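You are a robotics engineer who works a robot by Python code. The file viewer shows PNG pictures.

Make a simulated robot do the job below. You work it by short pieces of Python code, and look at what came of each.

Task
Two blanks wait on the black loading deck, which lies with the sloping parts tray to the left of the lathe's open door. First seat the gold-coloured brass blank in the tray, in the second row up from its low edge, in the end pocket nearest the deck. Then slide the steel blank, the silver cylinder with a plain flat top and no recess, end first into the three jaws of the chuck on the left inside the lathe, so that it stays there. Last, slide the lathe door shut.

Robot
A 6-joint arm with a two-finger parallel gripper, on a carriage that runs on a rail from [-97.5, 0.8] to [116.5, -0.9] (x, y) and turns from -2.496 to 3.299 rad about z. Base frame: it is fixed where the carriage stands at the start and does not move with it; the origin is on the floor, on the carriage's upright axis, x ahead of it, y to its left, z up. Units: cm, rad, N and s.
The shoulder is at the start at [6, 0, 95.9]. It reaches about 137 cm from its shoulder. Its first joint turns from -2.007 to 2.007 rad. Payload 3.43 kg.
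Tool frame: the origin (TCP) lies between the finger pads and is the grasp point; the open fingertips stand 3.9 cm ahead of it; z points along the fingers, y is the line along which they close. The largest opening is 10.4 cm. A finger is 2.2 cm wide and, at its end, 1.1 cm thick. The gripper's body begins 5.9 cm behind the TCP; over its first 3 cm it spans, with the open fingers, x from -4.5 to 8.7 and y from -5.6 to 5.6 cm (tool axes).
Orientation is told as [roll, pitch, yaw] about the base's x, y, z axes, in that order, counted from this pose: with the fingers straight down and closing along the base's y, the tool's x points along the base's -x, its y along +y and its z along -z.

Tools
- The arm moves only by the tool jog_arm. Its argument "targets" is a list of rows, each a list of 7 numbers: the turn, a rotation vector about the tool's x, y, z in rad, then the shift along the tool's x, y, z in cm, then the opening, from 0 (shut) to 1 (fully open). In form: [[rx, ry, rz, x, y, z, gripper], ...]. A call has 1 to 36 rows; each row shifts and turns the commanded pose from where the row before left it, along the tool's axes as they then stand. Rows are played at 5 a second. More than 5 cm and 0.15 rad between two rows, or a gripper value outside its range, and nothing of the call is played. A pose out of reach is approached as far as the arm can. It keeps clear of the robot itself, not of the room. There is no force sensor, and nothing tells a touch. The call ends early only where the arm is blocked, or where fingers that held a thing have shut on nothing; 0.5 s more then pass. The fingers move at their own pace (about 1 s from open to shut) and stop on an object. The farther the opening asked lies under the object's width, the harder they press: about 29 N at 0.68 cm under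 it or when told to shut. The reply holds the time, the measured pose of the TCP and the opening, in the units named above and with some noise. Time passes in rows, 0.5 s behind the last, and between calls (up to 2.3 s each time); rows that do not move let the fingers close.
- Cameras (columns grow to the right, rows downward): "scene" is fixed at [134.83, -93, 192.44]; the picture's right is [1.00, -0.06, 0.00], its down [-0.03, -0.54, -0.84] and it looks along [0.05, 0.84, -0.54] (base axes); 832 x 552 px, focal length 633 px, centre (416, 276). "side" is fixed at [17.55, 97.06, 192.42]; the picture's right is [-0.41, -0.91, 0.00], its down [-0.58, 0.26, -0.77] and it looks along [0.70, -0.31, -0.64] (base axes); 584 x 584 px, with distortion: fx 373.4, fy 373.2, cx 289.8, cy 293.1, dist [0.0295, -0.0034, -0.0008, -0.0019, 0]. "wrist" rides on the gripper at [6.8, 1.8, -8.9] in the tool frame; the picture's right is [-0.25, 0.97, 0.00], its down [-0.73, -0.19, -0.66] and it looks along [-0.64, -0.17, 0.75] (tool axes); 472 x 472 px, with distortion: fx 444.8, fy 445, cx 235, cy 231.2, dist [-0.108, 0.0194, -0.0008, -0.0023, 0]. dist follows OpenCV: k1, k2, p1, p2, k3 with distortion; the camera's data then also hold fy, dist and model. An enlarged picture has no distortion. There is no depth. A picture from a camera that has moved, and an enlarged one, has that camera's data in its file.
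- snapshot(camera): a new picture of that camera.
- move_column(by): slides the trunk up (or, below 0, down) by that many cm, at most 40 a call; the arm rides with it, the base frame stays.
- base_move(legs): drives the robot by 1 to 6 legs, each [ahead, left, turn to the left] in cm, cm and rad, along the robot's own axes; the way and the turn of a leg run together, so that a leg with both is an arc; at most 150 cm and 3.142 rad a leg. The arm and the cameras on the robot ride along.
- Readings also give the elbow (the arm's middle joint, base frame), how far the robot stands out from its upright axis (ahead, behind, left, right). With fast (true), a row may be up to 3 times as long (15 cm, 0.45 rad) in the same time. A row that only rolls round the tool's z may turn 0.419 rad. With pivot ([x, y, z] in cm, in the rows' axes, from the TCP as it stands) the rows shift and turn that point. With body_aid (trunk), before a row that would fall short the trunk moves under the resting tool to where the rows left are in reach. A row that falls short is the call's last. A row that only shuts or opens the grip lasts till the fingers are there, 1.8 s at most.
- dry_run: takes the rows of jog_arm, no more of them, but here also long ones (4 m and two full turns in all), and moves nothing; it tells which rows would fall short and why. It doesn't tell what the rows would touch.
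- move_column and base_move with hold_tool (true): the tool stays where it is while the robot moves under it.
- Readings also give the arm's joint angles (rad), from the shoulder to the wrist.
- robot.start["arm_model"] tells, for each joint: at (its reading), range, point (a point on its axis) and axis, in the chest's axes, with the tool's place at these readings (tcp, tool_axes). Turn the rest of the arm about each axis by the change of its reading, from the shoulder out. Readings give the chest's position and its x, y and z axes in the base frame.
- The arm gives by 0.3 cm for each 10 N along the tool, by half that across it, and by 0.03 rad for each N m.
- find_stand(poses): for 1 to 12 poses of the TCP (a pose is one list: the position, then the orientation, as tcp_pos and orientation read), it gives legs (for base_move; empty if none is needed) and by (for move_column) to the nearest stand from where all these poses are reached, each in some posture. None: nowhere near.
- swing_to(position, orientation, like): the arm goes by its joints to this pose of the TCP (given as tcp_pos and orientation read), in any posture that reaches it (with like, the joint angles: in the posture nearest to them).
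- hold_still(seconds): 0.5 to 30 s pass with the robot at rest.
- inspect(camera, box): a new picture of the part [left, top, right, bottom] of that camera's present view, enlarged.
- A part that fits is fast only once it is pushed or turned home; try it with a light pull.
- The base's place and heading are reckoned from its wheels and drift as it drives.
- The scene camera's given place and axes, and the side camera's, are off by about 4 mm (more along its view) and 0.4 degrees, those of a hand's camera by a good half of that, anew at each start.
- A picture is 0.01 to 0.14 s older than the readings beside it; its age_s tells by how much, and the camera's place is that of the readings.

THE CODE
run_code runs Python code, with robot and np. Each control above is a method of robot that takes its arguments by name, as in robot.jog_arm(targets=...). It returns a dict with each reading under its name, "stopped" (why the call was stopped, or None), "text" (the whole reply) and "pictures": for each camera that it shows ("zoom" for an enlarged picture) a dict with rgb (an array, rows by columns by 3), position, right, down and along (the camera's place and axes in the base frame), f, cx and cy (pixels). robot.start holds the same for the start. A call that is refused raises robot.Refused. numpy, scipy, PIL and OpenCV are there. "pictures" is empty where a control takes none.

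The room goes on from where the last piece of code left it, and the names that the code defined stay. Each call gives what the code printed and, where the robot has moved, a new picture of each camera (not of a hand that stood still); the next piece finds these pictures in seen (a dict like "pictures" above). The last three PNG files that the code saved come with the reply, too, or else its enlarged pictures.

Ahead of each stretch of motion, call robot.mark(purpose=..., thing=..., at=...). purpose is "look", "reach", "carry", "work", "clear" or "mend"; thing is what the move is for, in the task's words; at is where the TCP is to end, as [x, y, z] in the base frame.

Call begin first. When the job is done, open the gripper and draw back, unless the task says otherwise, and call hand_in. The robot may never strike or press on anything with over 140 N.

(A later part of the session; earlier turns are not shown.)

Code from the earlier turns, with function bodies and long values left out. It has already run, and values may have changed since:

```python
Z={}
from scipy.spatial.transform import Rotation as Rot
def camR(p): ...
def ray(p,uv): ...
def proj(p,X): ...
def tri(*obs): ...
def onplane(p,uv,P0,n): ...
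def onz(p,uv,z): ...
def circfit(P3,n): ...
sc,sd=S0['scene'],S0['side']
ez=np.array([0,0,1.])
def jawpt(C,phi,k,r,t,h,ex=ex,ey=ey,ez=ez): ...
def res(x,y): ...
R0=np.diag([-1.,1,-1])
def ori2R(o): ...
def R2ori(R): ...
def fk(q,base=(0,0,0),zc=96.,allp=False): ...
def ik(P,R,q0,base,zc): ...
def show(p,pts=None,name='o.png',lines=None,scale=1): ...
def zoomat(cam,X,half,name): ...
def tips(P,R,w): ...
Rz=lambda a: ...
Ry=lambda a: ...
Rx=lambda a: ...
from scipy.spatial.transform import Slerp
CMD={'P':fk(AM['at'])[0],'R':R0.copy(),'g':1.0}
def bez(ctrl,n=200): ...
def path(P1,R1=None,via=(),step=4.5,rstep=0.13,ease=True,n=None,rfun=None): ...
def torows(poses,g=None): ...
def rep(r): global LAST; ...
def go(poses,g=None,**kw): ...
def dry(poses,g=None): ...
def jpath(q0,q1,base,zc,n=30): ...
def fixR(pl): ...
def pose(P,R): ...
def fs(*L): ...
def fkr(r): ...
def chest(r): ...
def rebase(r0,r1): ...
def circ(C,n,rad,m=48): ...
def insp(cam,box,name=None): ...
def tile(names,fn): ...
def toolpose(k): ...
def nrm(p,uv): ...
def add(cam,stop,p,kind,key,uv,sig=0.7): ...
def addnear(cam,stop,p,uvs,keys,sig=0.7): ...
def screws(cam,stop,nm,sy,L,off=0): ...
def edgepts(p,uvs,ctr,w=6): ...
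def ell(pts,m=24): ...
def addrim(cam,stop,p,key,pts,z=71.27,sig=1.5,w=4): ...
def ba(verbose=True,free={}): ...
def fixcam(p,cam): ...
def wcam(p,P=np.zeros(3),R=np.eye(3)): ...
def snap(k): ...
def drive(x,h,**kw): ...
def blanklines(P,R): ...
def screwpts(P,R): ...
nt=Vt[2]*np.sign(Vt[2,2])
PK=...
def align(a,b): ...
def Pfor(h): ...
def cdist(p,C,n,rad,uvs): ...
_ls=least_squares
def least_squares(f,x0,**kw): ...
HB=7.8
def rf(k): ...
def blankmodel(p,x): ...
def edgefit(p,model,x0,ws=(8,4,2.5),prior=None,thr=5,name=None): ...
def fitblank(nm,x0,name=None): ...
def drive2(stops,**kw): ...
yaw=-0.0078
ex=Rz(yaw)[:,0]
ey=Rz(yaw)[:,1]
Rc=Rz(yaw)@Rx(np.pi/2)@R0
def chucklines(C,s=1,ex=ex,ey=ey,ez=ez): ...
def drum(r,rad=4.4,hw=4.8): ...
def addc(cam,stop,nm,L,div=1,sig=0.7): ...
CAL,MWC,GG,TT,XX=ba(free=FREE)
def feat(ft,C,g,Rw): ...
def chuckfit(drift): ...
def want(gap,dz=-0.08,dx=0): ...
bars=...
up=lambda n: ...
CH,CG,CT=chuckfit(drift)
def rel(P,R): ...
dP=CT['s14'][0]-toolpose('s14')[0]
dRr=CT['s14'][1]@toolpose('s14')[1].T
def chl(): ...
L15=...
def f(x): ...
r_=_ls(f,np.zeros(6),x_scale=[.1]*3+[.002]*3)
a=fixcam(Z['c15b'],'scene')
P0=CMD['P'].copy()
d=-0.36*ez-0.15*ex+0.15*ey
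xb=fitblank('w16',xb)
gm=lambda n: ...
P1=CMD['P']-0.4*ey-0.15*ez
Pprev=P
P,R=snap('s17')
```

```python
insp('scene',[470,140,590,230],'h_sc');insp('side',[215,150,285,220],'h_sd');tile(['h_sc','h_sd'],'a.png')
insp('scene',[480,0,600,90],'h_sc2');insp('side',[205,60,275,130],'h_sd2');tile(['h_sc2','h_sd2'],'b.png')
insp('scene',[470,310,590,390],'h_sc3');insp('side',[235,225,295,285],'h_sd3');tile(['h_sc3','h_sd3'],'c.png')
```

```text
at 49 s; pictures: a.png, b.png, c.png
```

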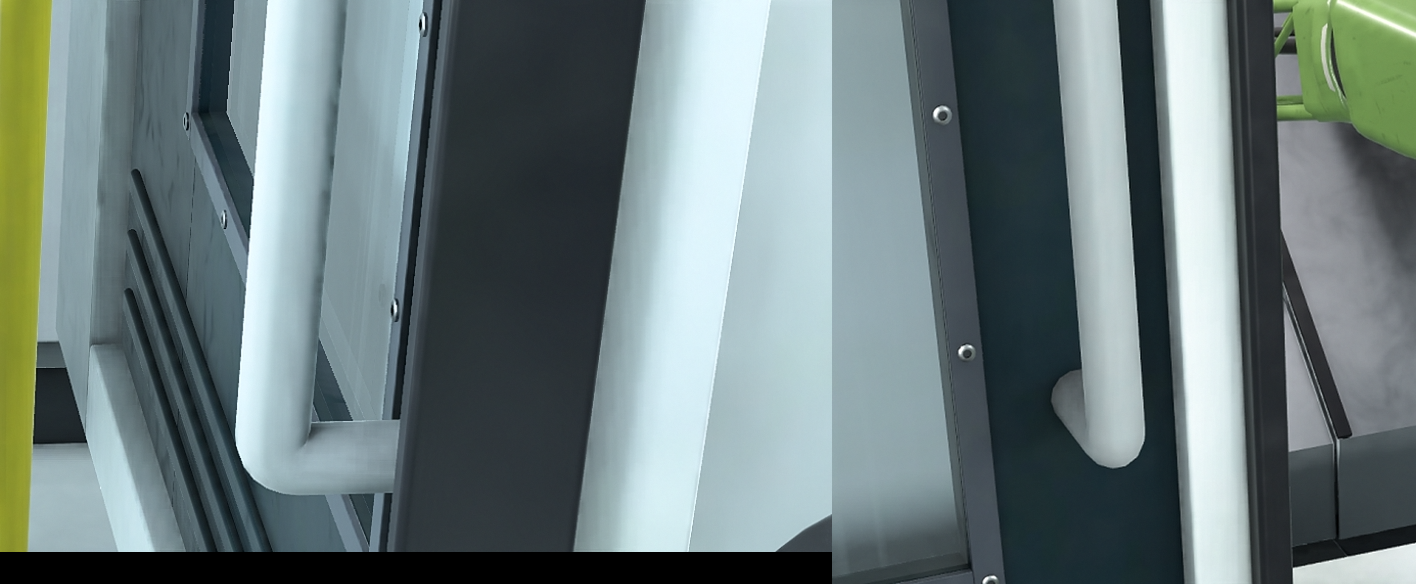

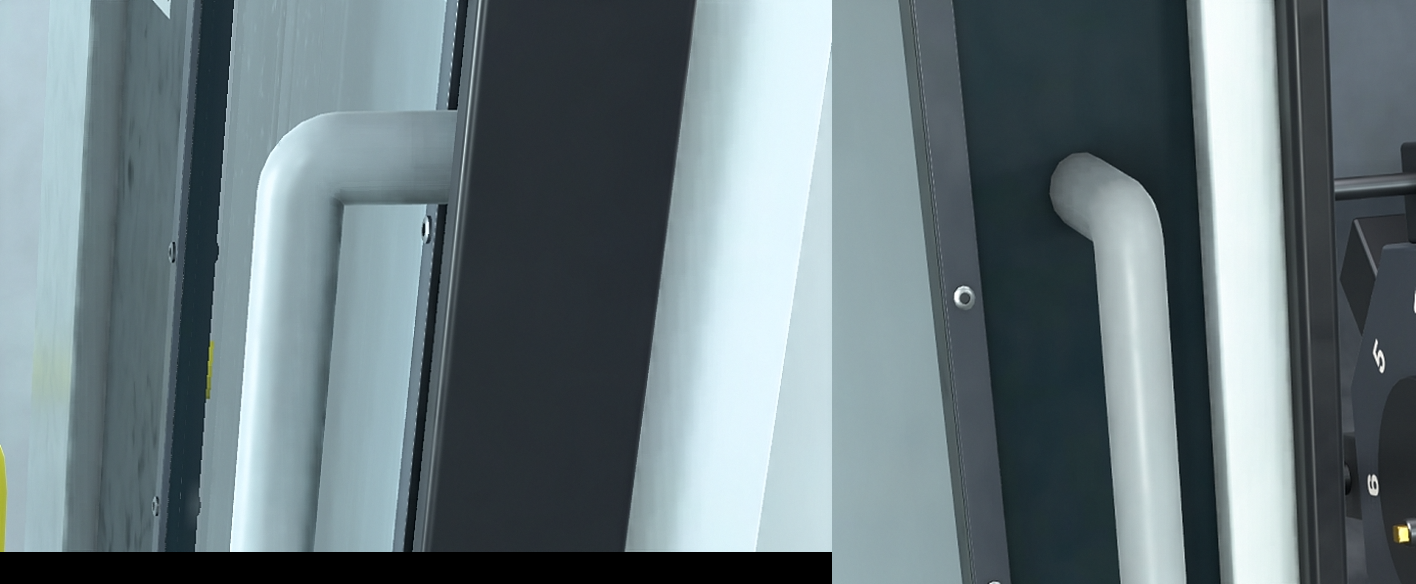

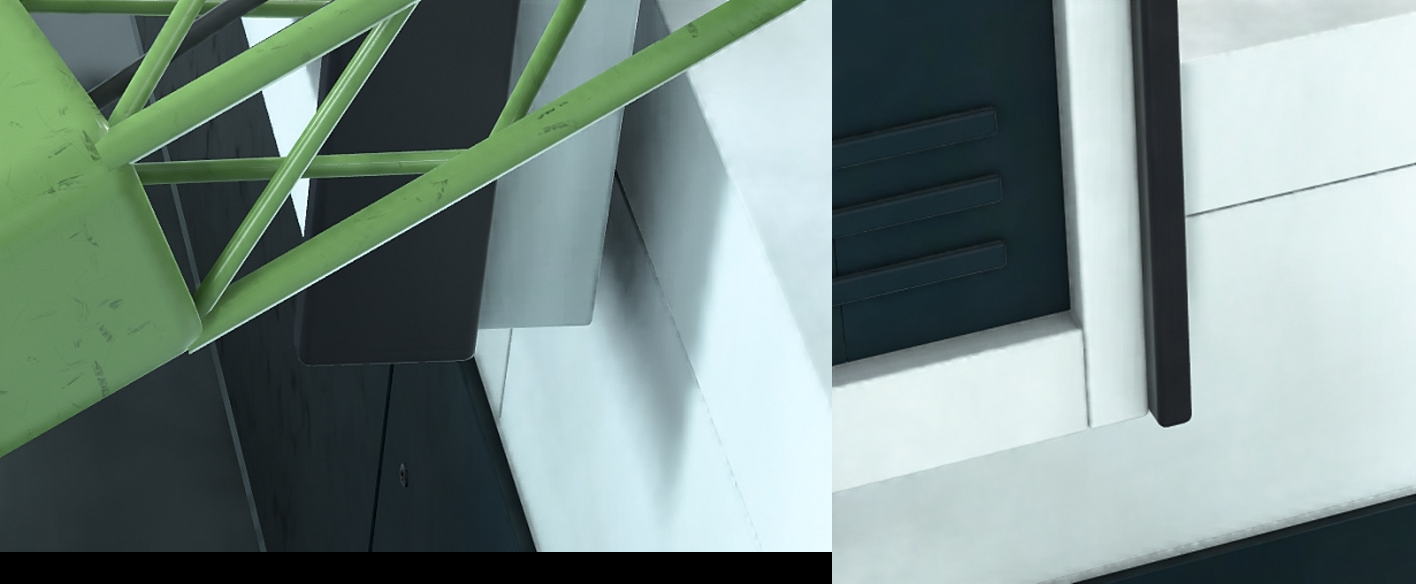

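```python
FS=lambda n:fixcam(Z[n],'scene');FD=lambda n:fixcam(Z[n],'side')
def tri2(*obs):
    A_=[];b_=[]
    for p,uv in obs:
        o,v=ray(p,uv);n=np.array([-v[1],v[0]]);n/=np.linalg.norm(n);A_.append(n);b_.append(n@o[:2])
    x=np.linalg.lstsq(np.array(A_),np.array(b_),rcond=None)[0];return x,np.array(A_)@x-b_
H,e=tri2((FS('h_sc'),(253,200)),(FS('h_sc'),(330,200)),(FD('h_sd'),(1068-832,200)),(FD('h_sd'),(1130-832,200)),(FS('h_sc2'),(242,400)),(FS('h_sc2'),(326,400)),(FD('h_sd2'),(1106-832,400)),(FD('h_sd2'),(1175-832,400)));print('handle',H,e)
print('root',onplane(FD('h_sd'),(1080-832,397),[*H,0],ey),onplane(FD('h_sd2'),(1082-832,186),[*H,0],ey))
Ed,e=tri((FS('h_sc3'),(304,365)),(FD('h_sd3'),(1192-832,423)));print('edge',Ed,e)
print('rubber back',onz(FD('h_sd3'),(1163-832,428),Ed[2]),'frame',onz(FD('h_sd3'),(1090-832,427),Ed[2]),onz(FD('h_sd3'),(1147-832,414),Ed[2]))
print('post',onplane(FD('sd_jamb'),(273,462),XX['pscrew']+[.3,0,0],ex),XX['pscrew'],XX['power'])
print('panel',tri((FS('sc_sill'),(335,491)),(fixcam(sd,'side'),(528,75))),tri((FS('sc_sill'),(683,476)),(fixcam(sd,'side'),(508,71))))
```

```text
handle [165.74   50.678] [-1.524  1.533 -1.582  1.536 -1.493  1.541 -1.56   1.548]
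root [172.053  50.628 117.153] [172.415  50.626 163.303]
edge [168.826  39.86   76.518] [0.07, 0.07]
rubber back [168.923  41.468  76.518] frame [170.613  45.061  76.518] [170.49   41.787  76.518]
post [169.164 -36.694  76.733] [168.829 -41.105 141.116] [168.009 -40.984 150.   ]
panel (array([144.178, -70.452, 161.315]), [0.06, 0.06]) (array([154.987, -70.768, 161.383]), [0.11, 0.11])
at 49 s; pictures: none, as the robot has not moved
```

```python
c,A=chest(LAST);hd=np.arctan2(A[1,0],A[0,0]);base=(c[0],c[1],hd)
Ra=CMD['R'].copy();Ro=Rz(np.radians(-38))@Rc;So=Slerp([0,1],Rot.from_matrix([Ra,Ro]))
def rf(k):
    u=np.clip((k-0.12)/0.88,0,1);u=np.where(u<.25,u*u/.5,u-.125)/.875;return So(min(float(u),1)).as_matrix()
Po=np.array([211,28,118.])
pl=path(Po,Ro,via=[CMD['P']-9*ey+[0,0,.3],np.array([218,41,116.5])],step=3.3,rfun=rf);dry(pl)
q=LAST['joint angles']
for p,r_ in pl:
    q,e=ik(p,r_,q,base,96);pts=fk(q,base,96,True)[2]
    seg=np.vstack([np.linspace(pts[4],pts[5],30),np.linspace(pts[5],p+4*r_[:,2],20)])
    print(p,q,e,np.linalg.norm(seg[:,None]-bars[None],axis=2).min().round(1))
def doorpose(s_,yw,zz=126,back=0,pitch=np.radians(30)):
    Rd=Rz(yw)@Ry(-(np.pi/2-pitch))@R0
    return np.array([*H,zz])-s_*ey-(1.7+back)*Rd[:,2],Rd
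for s_,yw in [(0,.36),(19,.23),(38,.1),(57,-.03),(77.5,-.16)]:
    print(s_,ik(*doorpose(s_,yw),[0,.8,0,1,0,.4,0],(44,-.33,.093),96))
```

```text
11 every row is in reach
[225.591  50.658 115.513] [-0.234  1.078  0.     0.793  1.667  1.297 -0.324] 0.0 13.6
[225.258  48.579 115.611] [-0.216  1.057  0.     0.841  1.668  1.316 -0.35 ] 0.0 11.8
[224.099  45.652 115.817] [-0.193  1.009  0.     0.953  1.683  1.325 -0.414] 0.0 9.5
[222.332  43.045 116.081] [-0.177  0.94   0.     1.109  1.729  1.29  -0.509] 0.0 9.3
[220.291  40.646 116.379] [-0.165  0.869  0.     1.267  1.802  1.236 -0.612] 0.0 11.7
[218.205  38.289 116.696] [-0.154  0.807  0.     1.406  1.884  1.188 -0.709] 0.0 15.1
[216.189  35.872 117.022] [-0.144  0.751  0.     1.527  1.972  1.148 -0.799] 0.0 17.8
[214.303  33.354 117.35 ] [-0.133  0.701  0.     1.634  2.064  1.115 -0.883] 0.0 19.6
[212.572  30.727 117.677] [-0.121  0.656  0.     1.728  2.159  1.089 -0.963] 0.0 20.5
[211.506  28.919 117.893] [-0.113  0.628  0.     1.784  2.223  1.074 -1.013] 0.0 20.6
[211.  28. 118.] [-0.108  0.615  0.     1.81   2.255  1.068 -1.037] 0.0 20.4
0 (array([-0.328,  1.009,  0.   ,  0.472, -0.091,  0.616,  0.105]), 0.0)
19 (array([-0.18 ,  0.82 ,  0.   ,  0.897, -0.1  ,  0.379,  0.115]), 0.0)
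38 (array([-0.016,  0.746,  0.   ,  1.054, -0.027,  0.294,  0.03 ]), 0.0)
57 (array([ 0.155,  0.735,  0.   ,  1.078,  0.1  ,  0.283, -0.112]), 0.0)
77.5 (array([ 0.338,  0.789,  0.   ,  0.964,  0.216,  0.351, -0.245]), 0.0)
at 49 s; pictures: scene, wrist, side
```

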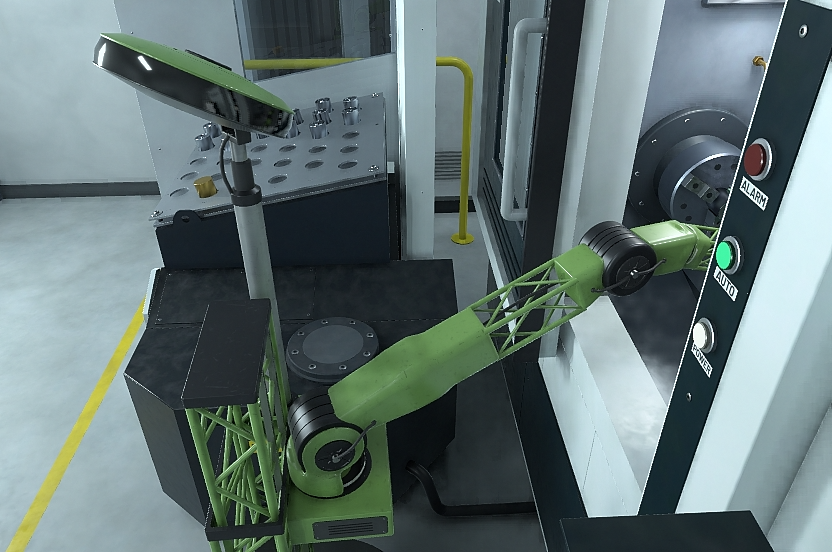

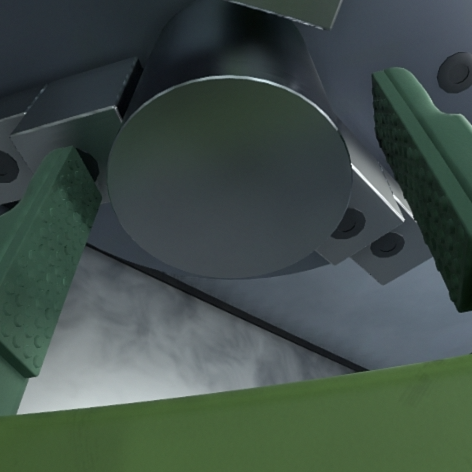

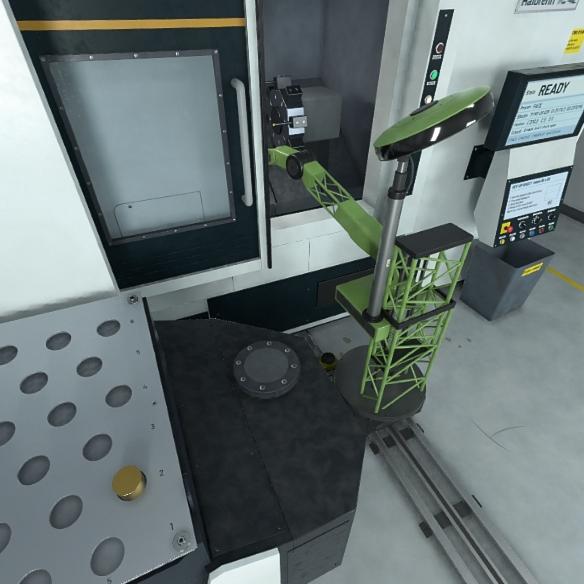

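```python
Ro=Rz(np.radians(-35))@Rx(np.radians(65))@R0;So=Slerp([0,1],Rot.from_matrix([Ra,Ro]))
Po=np.array([211,28.5,118.])
pl=path(Po,Ro,via=[CMD['P']-8*ey+[0,0,.3],np.array([217,42,116.5])],step=3.3,rstep=.09,rfun=rf);dry(pl)
q=LAST['joint angles'];mc=[]
for p,r_ in pl:
    q,e=ik(p,r_,q,base,96);pts=fk(q,base,96,True)[2]
    seg=np.vstack([np.linspace(pts[4],pts[5],30),np.linspace(pts[5],p+4*r_[:,2],20)])
    mc.append(np.linalg.norm(seg[:,None]-bars[None],axis=2).min());print(p,q,e,mc[-1].round(1))
if min(mc)>8.8:
    robot.mark(purpose='clear',thing='steel blank',at=[float(v) for v in Po])
    r=go(pl)
    P,R=snap('s18')
    insp('scene',[700,182,730,220],'c18b');tile([gm('c17b')[:,200:700],gm('c18b')[:,200:700]],'a.png')
```

```text
11 every row is in reach
[225.577  50.676 115.517] [-0.234  1.078  0.     0.794  1.667  1.297 -0.324] 0.0 13.7
[225.134  48.657 115.628] [-0.217  1.055  0.     0.846  1.669  1.316 -0.353] 0.0 11.9
[223.713  45.91  115.85 ] [-0.196  1.001  0.     0.962  1.672  1.319 -0.41 ] 0.0 9.8
[221.767  43.5   116.118] [-0.182  0.928  0.     1.108  1.67   1.265 -0.464] 0.0 9.9
[219.666  41.224 116.412] [-0.171  0.85   0.     1.249  1.671  1.176 -0.505] 0.0 12.3
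[217.6    38.919 116.721] [-0.162  0.781  0.     1.367  1.676  1.084 -0.533] 0.0 15.6
[215.665  36.504 117.04 ] [-0.153  0.718  0.     1.467  1.68   0.991 -0.549] 0.0 17.7
[213.91   33.957 117.362] [-0.143  0.66   0.     1.551  1.682  0.896 -0.554] 0.0 19.2
[212.355  31.282 117.683] [-0.132  0.609  0.     1.62   1.678  0.801 -0.548] 0.0 20.3
[211.43   29.438 117.895] [-0.125  0.577  0.     1.659  1.671  0.738 -0.538] 0.0 20.7
[211.   28.5 118. ] [-0.121  0.562  0.     1.677  1.666  0.706 -0.531] 0.0 20.7
stopped None
time: 51.4
tcp_pos: [211.37, 28.01, 117.44]
orientation: [1.133, 0.009, -0.613]
grip_width: 9.16
joint angles: [-0.113, 0.567, 0.0, 1.677, 1.663, 0.714, -0.525]
elbow: [161.62, 5.85, 151.6]
joints allow a turn about the tool's z of: [3.491, -2.443]
trunk travel left (down, up): [-57.4, 41.6]
robot x, y, heading: [115.04, -0.7, 0.048]
stands out: [101.5, 236.2, 38.6, 24.7]
chest position: [115.27, -0.93, 95.91]
chest axes: [[0.999, 0.0457, 0.0001], [-0.0457, 0.999, 0.0], [-0.0001, 0.0, 1.0]]
meas-cmd [ 0.37 -0.49 -0.56] [ 0.004  0.008 -0.002]
at 51 s; pictures: scene, wrist, side, a.png
```

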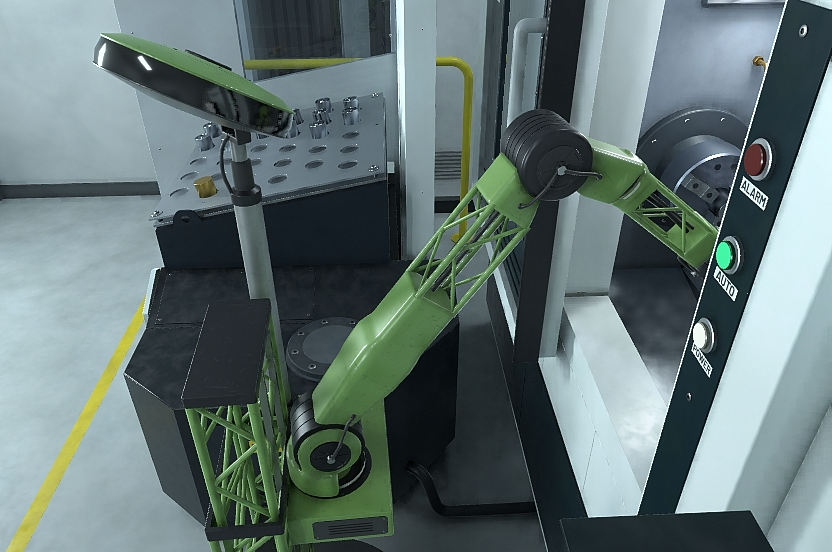

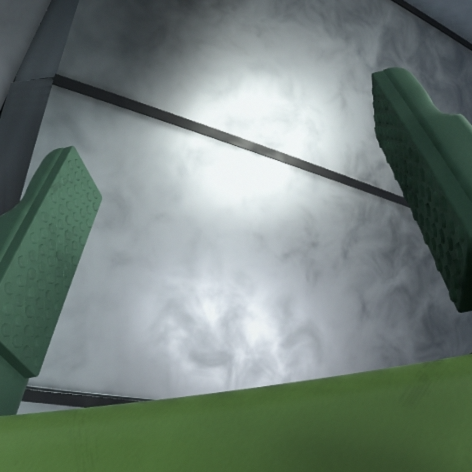

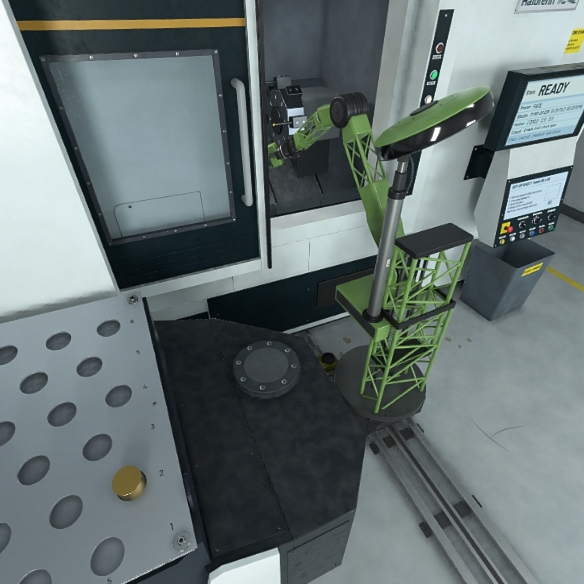

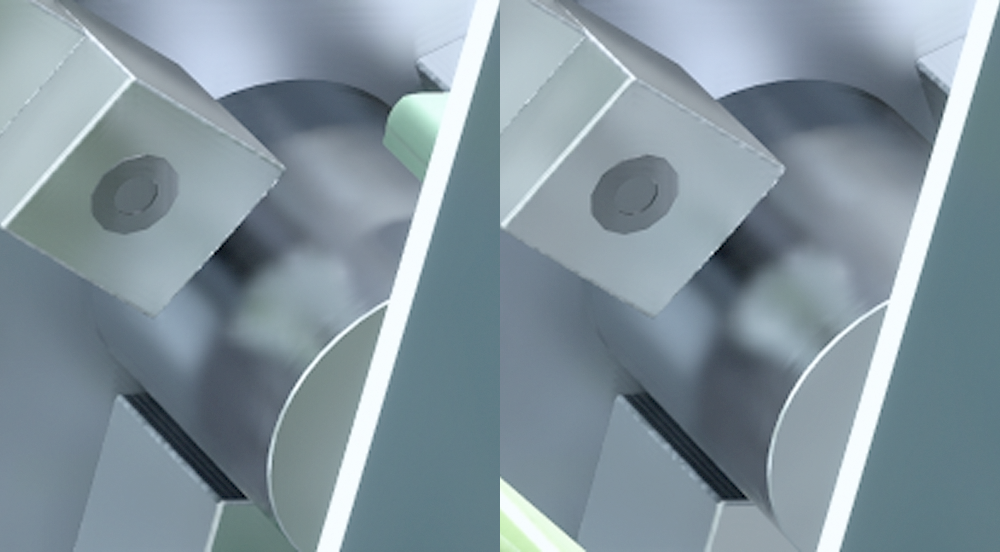

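```python
Pd,Rd=doorpose(0,.37,125)
robot.mark(purpose='reach',thing='lathe door handle',at=[float(v) for v in Pd])
r=drive2([(45,0.09)])
P,R=snap('s19');print(P-CMD['P'],Rot.from_matrix(R@CMD['R'].T).as_rotvec())
CMD['P'],CMD['R']=P.copy(),R.copy()
c,A=chest(LAST);hd=np.arctan2(A[1,0],A[0,0]);base=(c[0],c[1],hd)
for s_,yw in [(0,.37),(38,.1),(77.5,-.18)]:
    print(s_,ik(*doorpose(s_,yw,125),[0,.8,0,1,0,.4,0],base,96))
Ppre=doorpose(0,.37,125,back=8)[0]
pl=path(Ppre,Rd,step=4,rstep=.125)
q=LAST['joint angles']
for p,r_ in pl:
    q,e=ik(p,r_,q,base,96);print(p,q,e)
dry(pl+[(Pd,Rd)]+[doorpose(77.5*k,.37-.55*k,125) for k in np.linspace(0,1,9)[1:]])
```

```text
stopped None
time: 55.5
tcp_pos: [142.07, 33.01, 117.59]
orientation: [1.133, 0.008, -0.564]
grip_width: 9.16
joint angles: [-0.113, 0.567, 0.0, 1.677, 1.663, 0.714, -0.525]
elbow: [93.88, 8.56, 151.67]
trunk travel left (down, up): [-57.4, 41.6]
robot x, y, heading: [47.56, -0.06, 0.084]
stands out: [101.5, 168.6, 38.6, 24.7]
chest position: [47.62, -0.45, 95.94]
chest axes: [[0.9957, 0.0928, 0.0], [-0.0928, 0.9957, 0.0001], [0.0, -0.0001, 1.0]]
meas-cmd [ 0.216 -0.456 -0.44 ] [ 0.003  0.008 -0.   ]
[ 0.238 -0.508 -0.47 ] [ 0.003  0.009 -0.001]
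0 (array([-0.341,  0.896,  0.   ,  0.751, -0.128,  0.451,  0.147]), 0.0)
38 (array([-0.022,  0.687,  0.   ,  1.199, -0.061,  0.209,  0.067]), 0.0)
77.5 (array([ 0.342,  0.725,  0.   ,  1.121,  0.237,  0.257, -0.264]), 0.0)
[142.531  33.366 117.901] [-0.121  0.568  0.     1.659  1.637  0.691 -0.527] 0.0
[143.41   34.181 118.584] [-0.135  0.571  0.     1.625  1.584  0.647 -0.528] 0.0
[144.728  35.405 119.608] [-0.156  0.576  0.     1.573  1.495  0.585 -0.522] 0.0
[146.046  36.628 120.632] [-0.177  0.583  0.     1.521  1.392  0.526 -0.503] 0.0
[147.364  37.852 121.656] [-0.197  0.592  0.     1.468  1.271  0.472 -0.469] 0.0
[148.682  39.075 122.681] [-0.218  0.603  0.     1.414  1.129  0.425 -0.416] 0.0
[150.     40.299 123.705] [-0.238  0.616  0.     1.359  0.966  0.386 -0.344] 0.0
[151.318  41.522 124.729] [-0.258  0.632  0.     1.304  0.781  0.356 -0.252] 0.0
[152.636  42.746 125.753] [-0.278  0.649  0.     1.247  0.58   0.337 -0.147] 0.0
[153.954  43.969 126.777] [-0.296  0.669  0.     1.189  0.374  0.329 -0.039] 0.0
[155.272  45.193 127.802] [-0.314  0.69   0.     1.129  0.174  0.331  0.06 ] 0.0
[156.59   46.416 128.826] [-0.33   0.714  0.     1.066 -0.009  0.342  0.139] 0.0
[157.468  47.232 129.509] [-0.341  0.731  0.     1.023 -0.119  0.353  0.179] 0.0
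[157.908  47.64  129.85 ] [-0.346  0.74   0.     1.001 -0.17   0.359  0.194] 0.0
23 every row is in reach
at 56 s; pictures: scene, wrist, side
```

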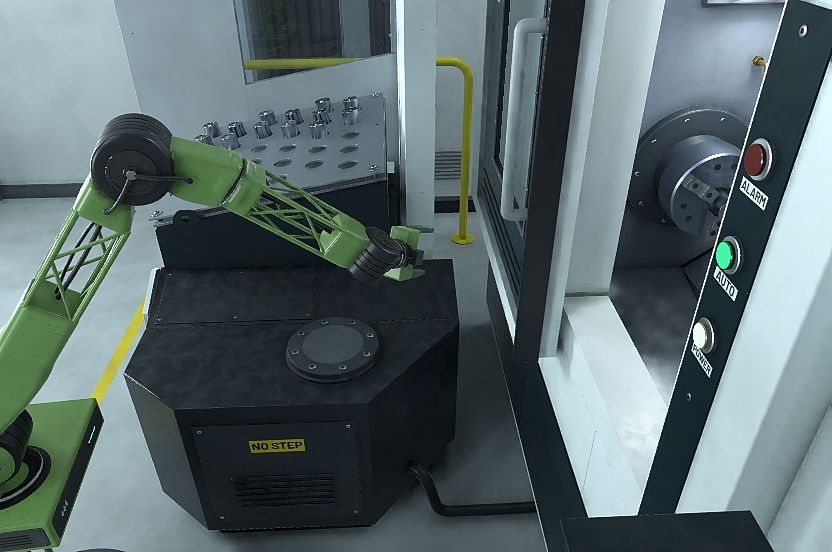

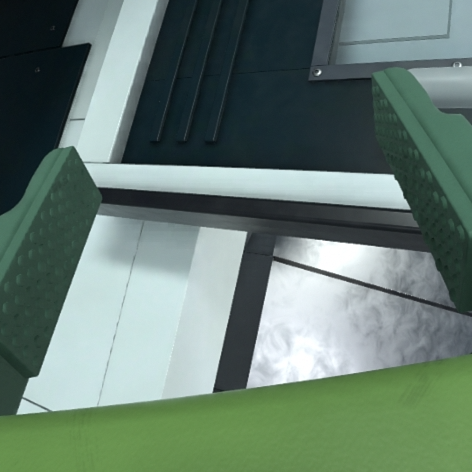

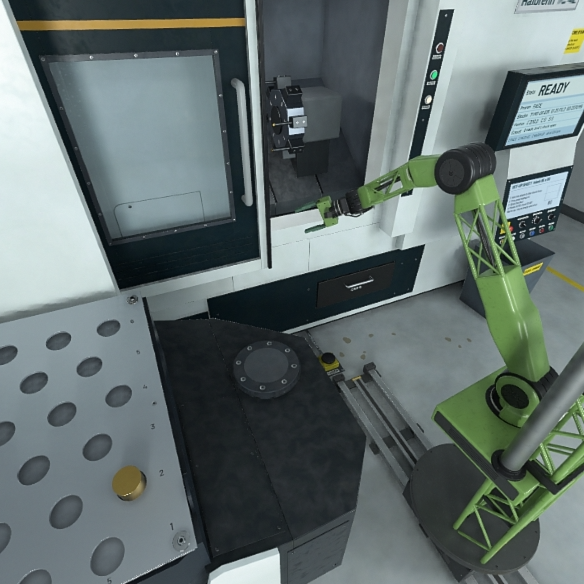

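```python
ZD=127
Pd,Rd=doorpose(0,.38,ZD);Ppre=Pd-7*np.array([np.cos(.38),np.sin(.38),0])
robot.mark(purpose='reach',thing='lathe door handle',at=[float(v) for v in Pd])
pl=path(Ppre,Rd,via=[Ppre-np.array([7,3.5,1.5])],step=4,rstep=.125)
r=go(pl,list(np.linspace(.88,.7,len(pl))))
P,R=snap('s20');print(P-CMD['P'],Rot.from_matrix(R@CMD['R'].T).as_rotvec())
HL=[circ(np.array([*H,z]),ez,1.54) for z in range(120,145,4)]
show(wcam(insp('wrist',[60,40,420,400],'w20'),P,R),None,'c.png',HL,scale=2)
show(fixcam(zoomat('scene',P,50,'g20sc'),'scene'),screwpts(P,R),'a.png',HL);show(fixcam(zoomat('side',P,30,'g20sd'),'side'),screwpts(P,R),'b.png',HL)
```

```text
stopped None
time: 58.8
tcp_pos: [157.72, 47.65, 127.7]
orientation: [-0.001, -1.046, 0.384]
grip_width: 7.3
joint angles: [-0.344, 0.742, 0.0, 1.04, -0.154, 0.316, 0.173]
elbow: [98.85, 21.23, 143.75]
joints allow a turn about the tool's z of: [2.793, -3.142]
trunk travel left (down, up): [-57.4, 41.6]
robot x, y, heading: [47.53, -0.06, 0.084]
stands out: [118.8, 168.6, 43.1, 24.7]
chest position: [47.58, -0.45, 95.94]
chest axes: [[0.9957, 0.0929, 0.0001], [-0.0929, 0.9957, 0.0], [-0.0001, 0.0, 1.0]]
meas-cmd [-0.152  0.115 -0.15 ] [-0.001  0.001  0.003]
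[-0.132  0.09  -0.027] [-0.001 -0.     0.002]
at 59 s; pictures: scene, wrist, side, c.png, a.png, b.png
```

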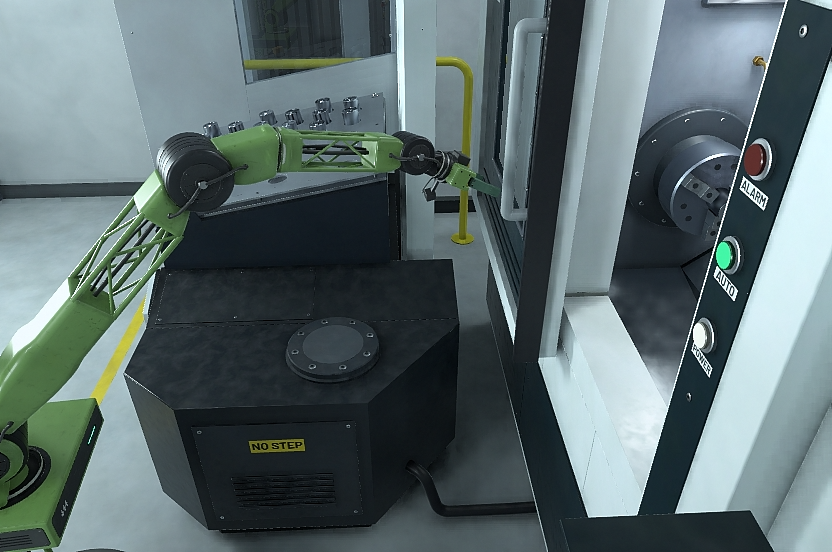

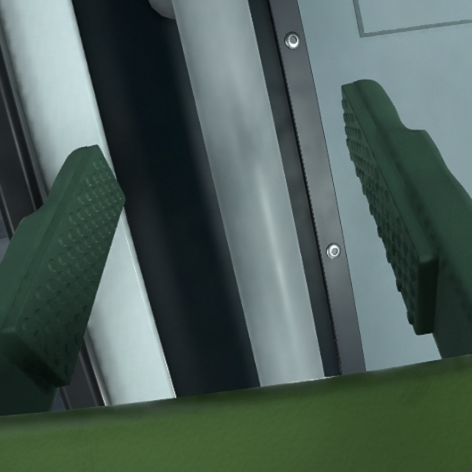

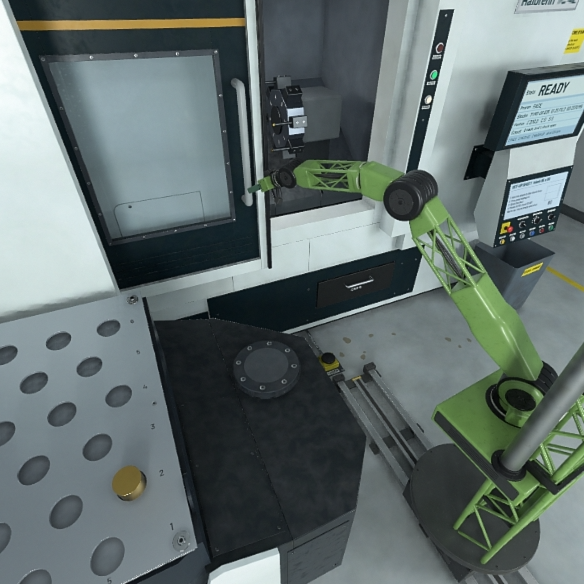

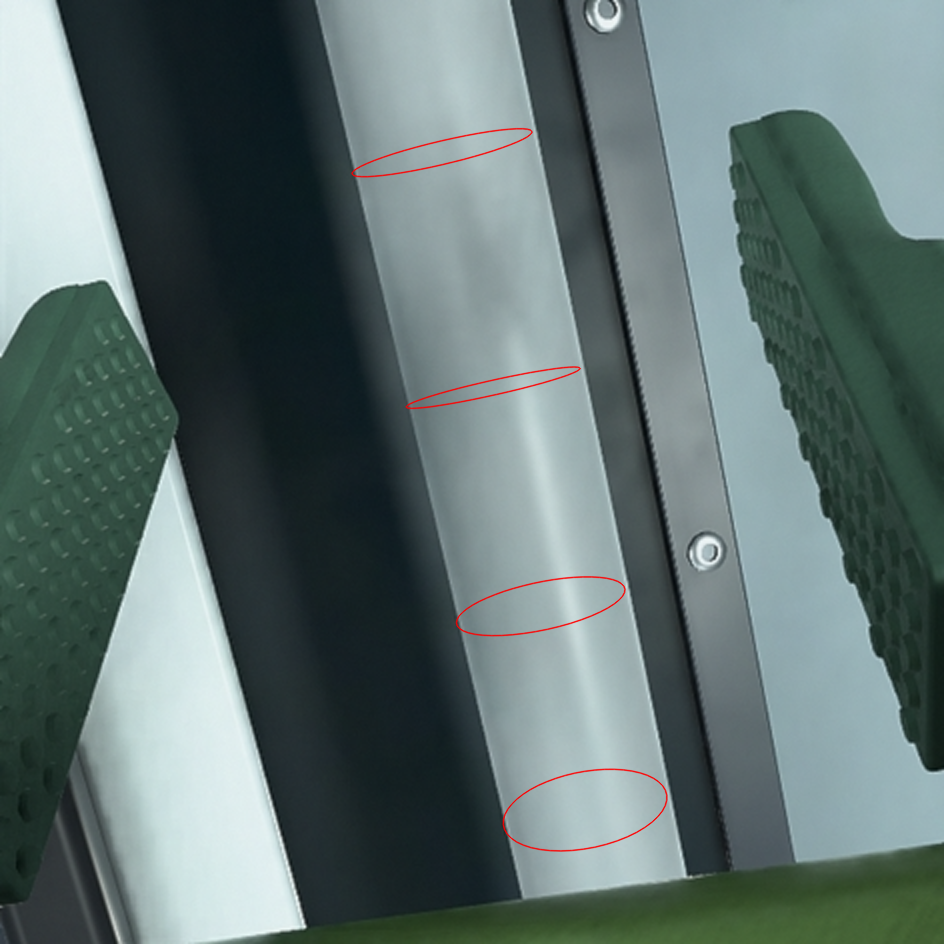

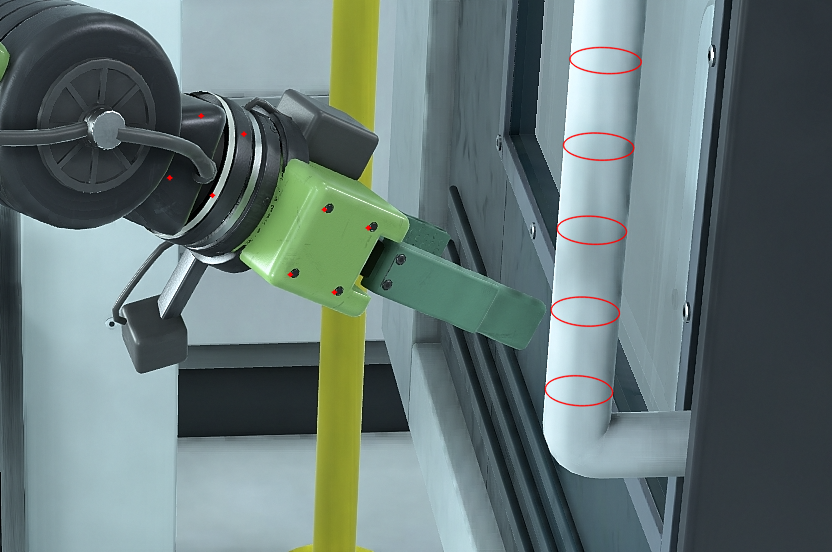

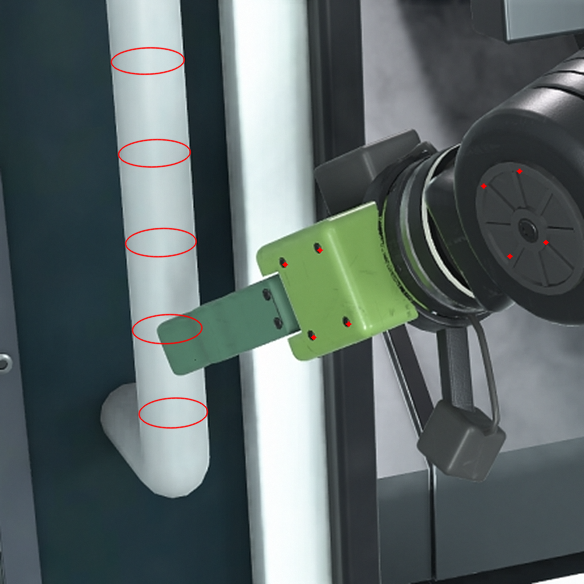

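```python
DP=lambda s_:doorpose(s_,.38-.56*s_/77,ZD,back=-0.4)
Pd,Rd=DP(0)
robot.mark(purpose='reach',thing='lathe door handle',at=[float(v) for v in Pd])
pl=path(Pd,Rd,step=3.5)
r=go(pl+[pl[-1]],list(np.linspace(.66,.5,len(pl)))+[0.26])
if 2.6<r['grip_width']<3.4 and not r['stopped']:
    m=28;w=np.minimum(1,np.minimum(np.arange(1,m+1),np.arange(m,0,-1))/6);S=74.5*np.cumsum(w)/w.sum()
    pl=[DP(s_) for s_ in S];dry(pl+[DP(77.5)])
    robot.mark(purpose='work',thing='lathe door',at=[float(v) for v in DP(76.5)[0]])
    r=go(pl)
    P,R=snap('s21')
    insp('side',[350,150,440,240],'d21sd');insp('scene',[560,200,800,360],'d21sc');tile(['d21sc','d21sd'],'a.png')
```

```text
stopped None
time: 61.0
tcp_pos: [164.83, 50.29, 127.71]
orientation: [0.002, -1.047, 0.378]
grip_width: 3.09
joint angles: [-0.339, 0.909, 0.0, 0.682, -0.087, 0.506, 0.103]
elbow: [105.63, 24.1, 134.49]
joints allow a turn about the tool's z of: [2.793, -3.142]
trunk travel left (down, up): [-57.4, 41.6]
robot x, y, heading: [47.53, -0.06, 0.084]
stands out: [124.7, 168.6, 43.8, 24.7]
chest position: [47.58, -0.45, 95.94]
chest axes: [[0.9957, 0.0928, 0.0001], [-0.0928, 0.9957, 0.0], [-0.0001, 0.0, 1.0]]
meas-cmd [0.136 0.03  0.06 ] [ 0.001  0.001 -0.   ]
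29 every row is in reach
stopped None
time: 67.0
tcp_pos: [163.65, -23.07, 127.66]
orientation: [-0.001, -1.045, -0.15]
grip_width: 3.09
joint angles: [0.312, 0.709, 0.0, 1.11, 0.222, 0.286, -0.25]
elbow: [100.76, -10.36, 145.2]
joints allow a turn about the tool's z of: [3.142, -2.793]
trunk travel left (down, up): [-57.4, 41.6]
robot x, y, heading: [47.53, -0.06, 0.084]
stands out: [116.9, 168.6, 38.7, 37.9]
chest position: [47.34, -0.39, 96.0]
chest axes: [[0.9957, 0.0926, 0.0003], [-0.0926, 0.9957, -0.0005], [-0.0004, 0.0005, 1.0]]
meas-cmd [-0.397  0.569  0.01 ] [-0.     0.002  0.011]
at 67 s; pictures: scene, wrist, side, a.png
```

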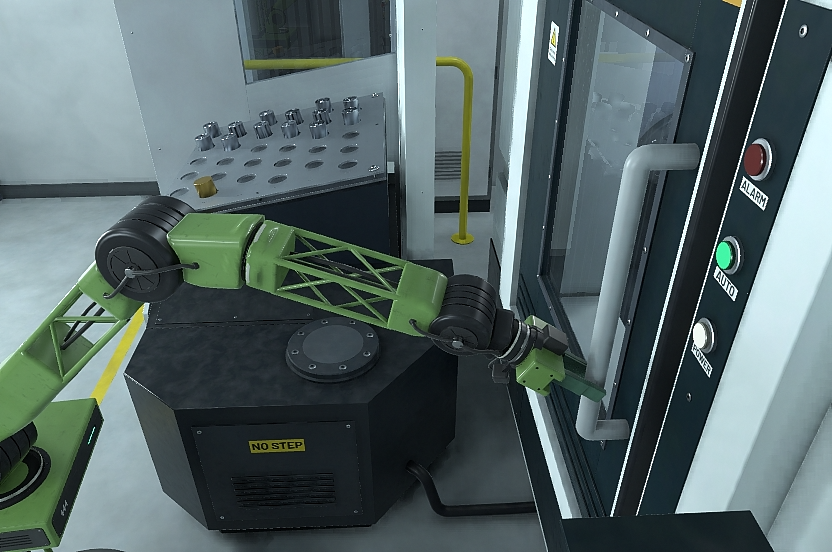

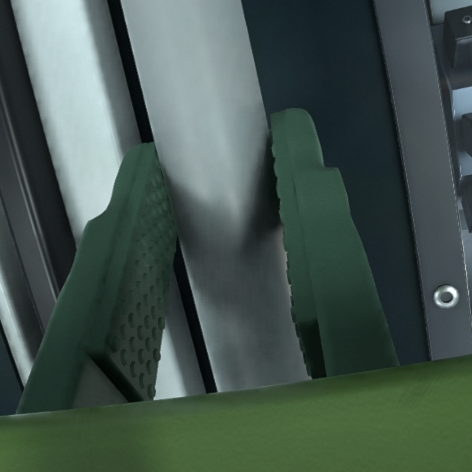

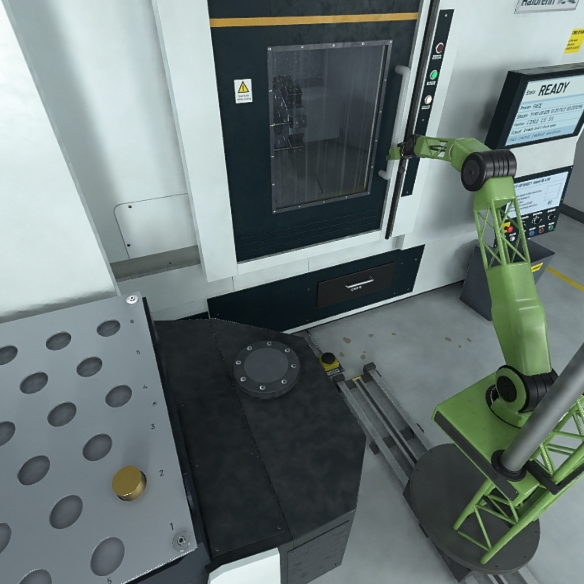

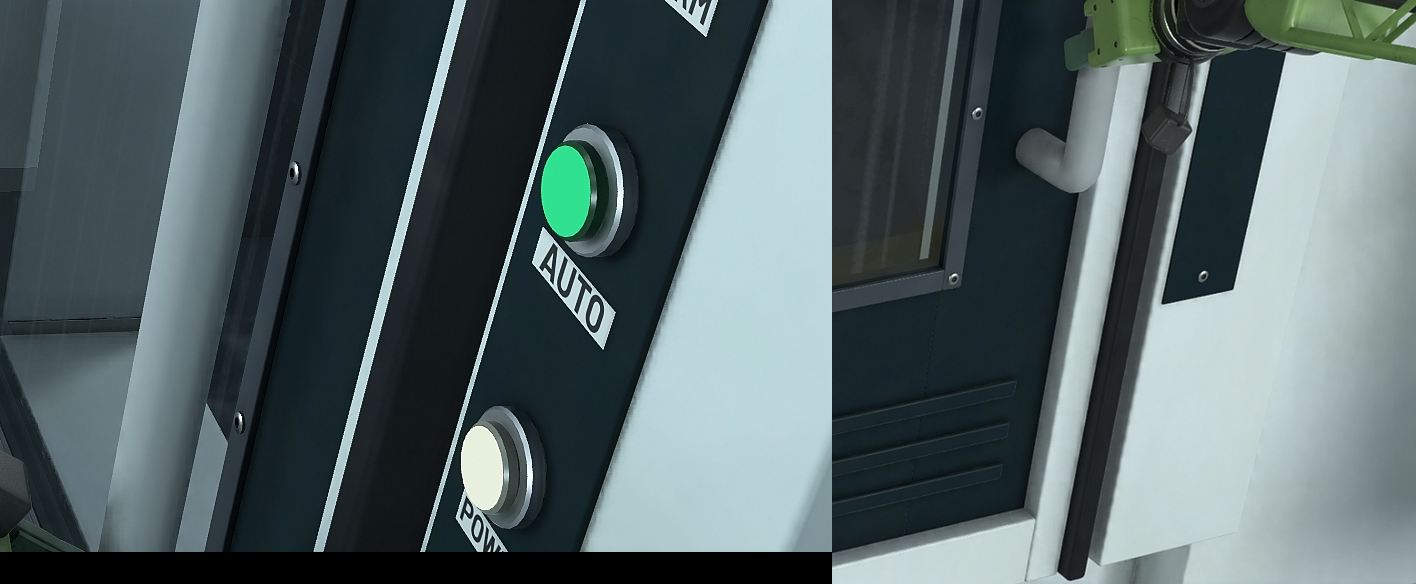

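```python
insp('side',[372,214,412,254],'d21b');show(Z['d21b'],None,'a.png')
e1=onplane(FD('d21sd'),(1085-832,577),Ed,ex);p1=onplane(FD('d21sd'),(1099-832,565),XX['pscrew']+[.3,0,0],ex)
print(e1,p1,(e1-p1)@ey,(Ed-e1)@ey)
print(onplane(FS('d21sc'),(190,276),[*H,0],ex))
```

```text
[168.248 -34.344  76.505] [169.165 -36.495  76.738] 2.143224276700536 74.20602007591107
[165.162 -23.353 145.712]
at 67 s; pictures: a.png
```

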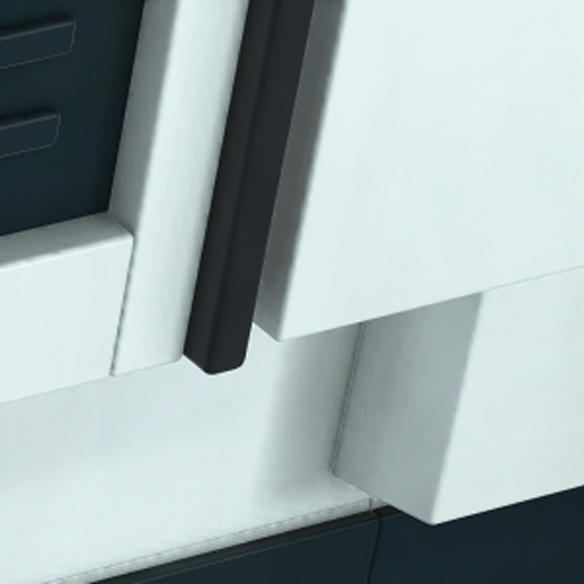

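```python
r=go([DP(s_) for s_ in (75.0,75.55,76.05,76.45,76.75,76.95)])
Pprev=P;P,R=snap('s22');print(P-Pprev)
insp('side',[372,214,412,254],'d22b');tile(['d21b','d22b'],'a.png')
insp('scene',[560,200,800,360],'d22sc');tile([Z['d21sc']['rgb'][:,:650],Z['d22sc']['rgb'][:,:650]],'b.png')
```

```text
stopped None
time: 68.8
tcp_pos: [163.74, -25.09, 127.68]
orientation: [0.003, -1.044, -0.167]
grip_width: 3.09
joint angles: [0.332, 0.717, 0.0, 1.094, 0.22, 0.293, -0.244]
elbow: [101.06, -11.3, 144.78]
joints allow a turn about the tool's z of: [3.142, -2.793]
trunk travel left (down, up): [-57.4, 41.6]
robot x, y, heading: [47.53, -0.06, 0.086]
stands out: [116.7, 168.6, 38.8, 39.8]
chest position: [47.34, -0.34, 96.01]
chest axes: [[0.9956, 0.0936, 0.0002], [-0.0936, 0.9956, -0.0011], [-0.0003, 0.0011, 1.0]]
meas-cmd [-0.292  0.979  0.03 ] [0.002 0.003 0.015]
[ 0.014 -2.038  0.028]
at 69 s; pictures: scene, wrist, side, a.png, b.png
```

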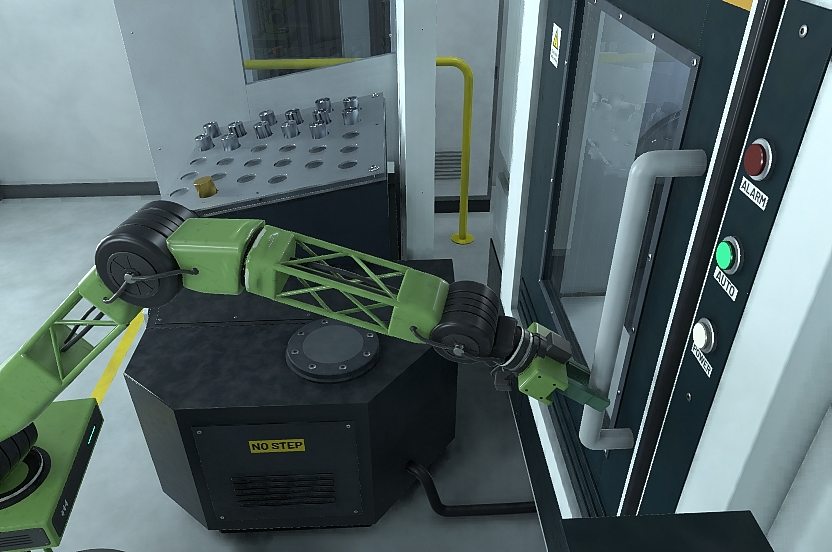

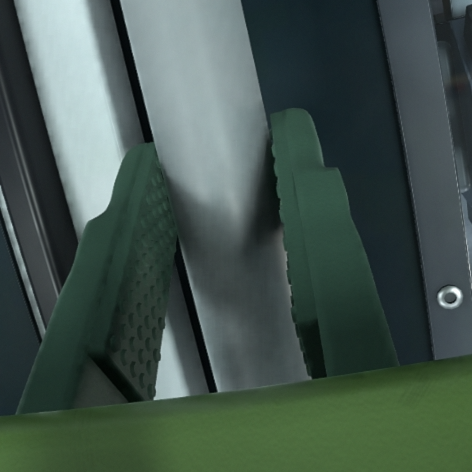

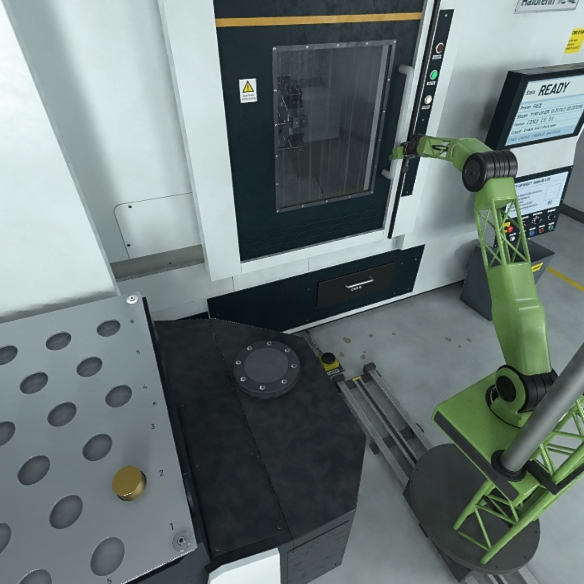

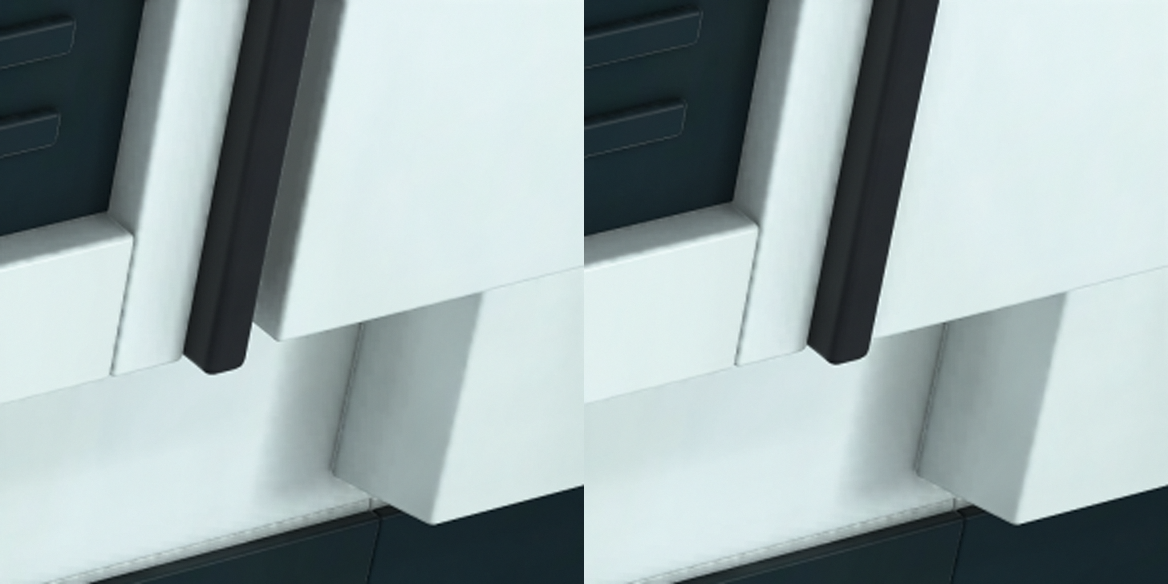

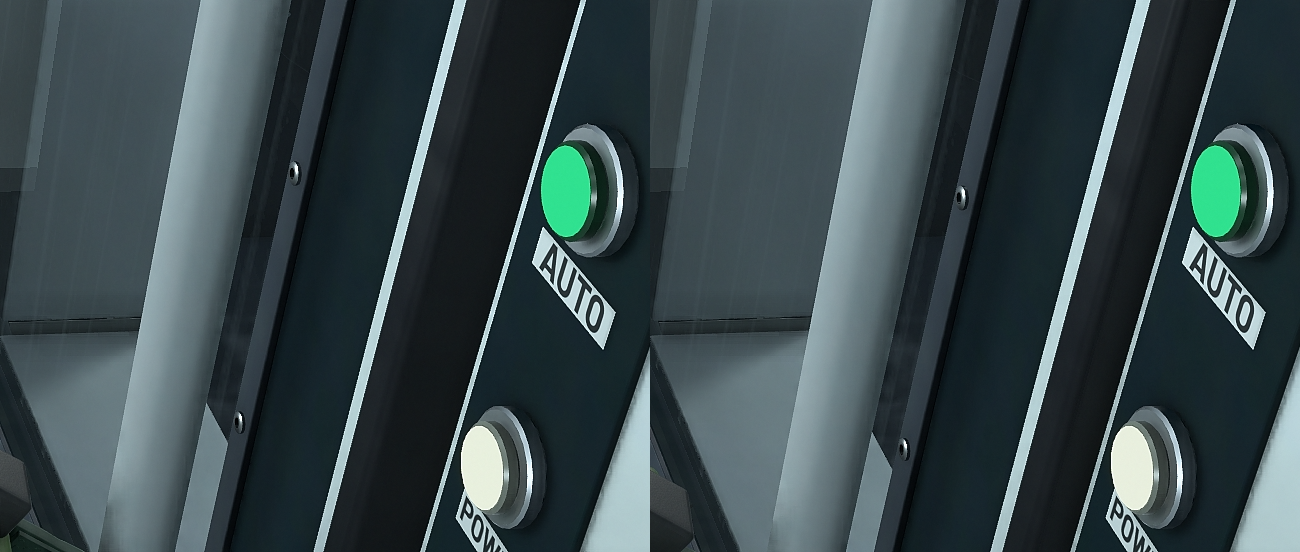

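```python
P1,R1=DP(76.35);Pb=P1-15*np.array([np.cos(-.23),np.sin(-.23),0])+[0,0,3]
robot.mark(purpose='clear',thing='lathe door handle',at=[float(v) for v in Pb])
sv=dict(CMD);CMD['P'],CMD['R']=P1,R1;pb=path(Pb,R1,step=4);CMD.update(sv)
pl=[(P1,R1),(P1,R1)]+pb;g=[0.26,0.65]+list(np.linspace(.68,1,len(pb)))
dry(pl,g)
r=go(pl,g)
insp('side',[372,214,412,254],'d23b');tile(['d22b','d23b'],'a.png')
insp('scene',[660,150,750,250],'c23');insp('side',[268,40,400,215],'win23');tile([gm('c23'),gm('win23')],'b.png')
zoomat('scene',PK+4*nt,36,'k23sc');zoomat('side',PK+4*nt,42,'k23sd');tile(['k23sc','k23sd'],'c.png')
```

```text
8 every row is in reach
stopped None
time: 71.3
tcp_pos: [149.43, -22.04, 130.55]
orientation: [-0.002, -1.045, -0.173]
grip_width: 10.34
joint angles: [0.332, 0.475, 0.0, 1.501, 0.414, 0.133, -0.443]
elbow: [88.2, -8.72, 154.97]
joints allow a turn about the tool's z of: [3.491, -2.618]
trunk travel left (down, up): [-57.4, 41.6]
robot x, y, heading: [47.53, -0.06, 0.084]
stands out: [104.8, 168.6, 38.6, 38.0]
chest position: [47.38, -0.43, 96.0]
chest axes: [[0.9957, 0.0928, -0.0001], [-0.0928, 0.9957, 0.0], [0.0001, 0.0, 1.0]]
meas-cmd [-0.     0.014 -0.1  ] [-0.001  0.002  0.001]
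at 71 s; pictures: scene, wrist, side, a.png, b.png, c.png
```

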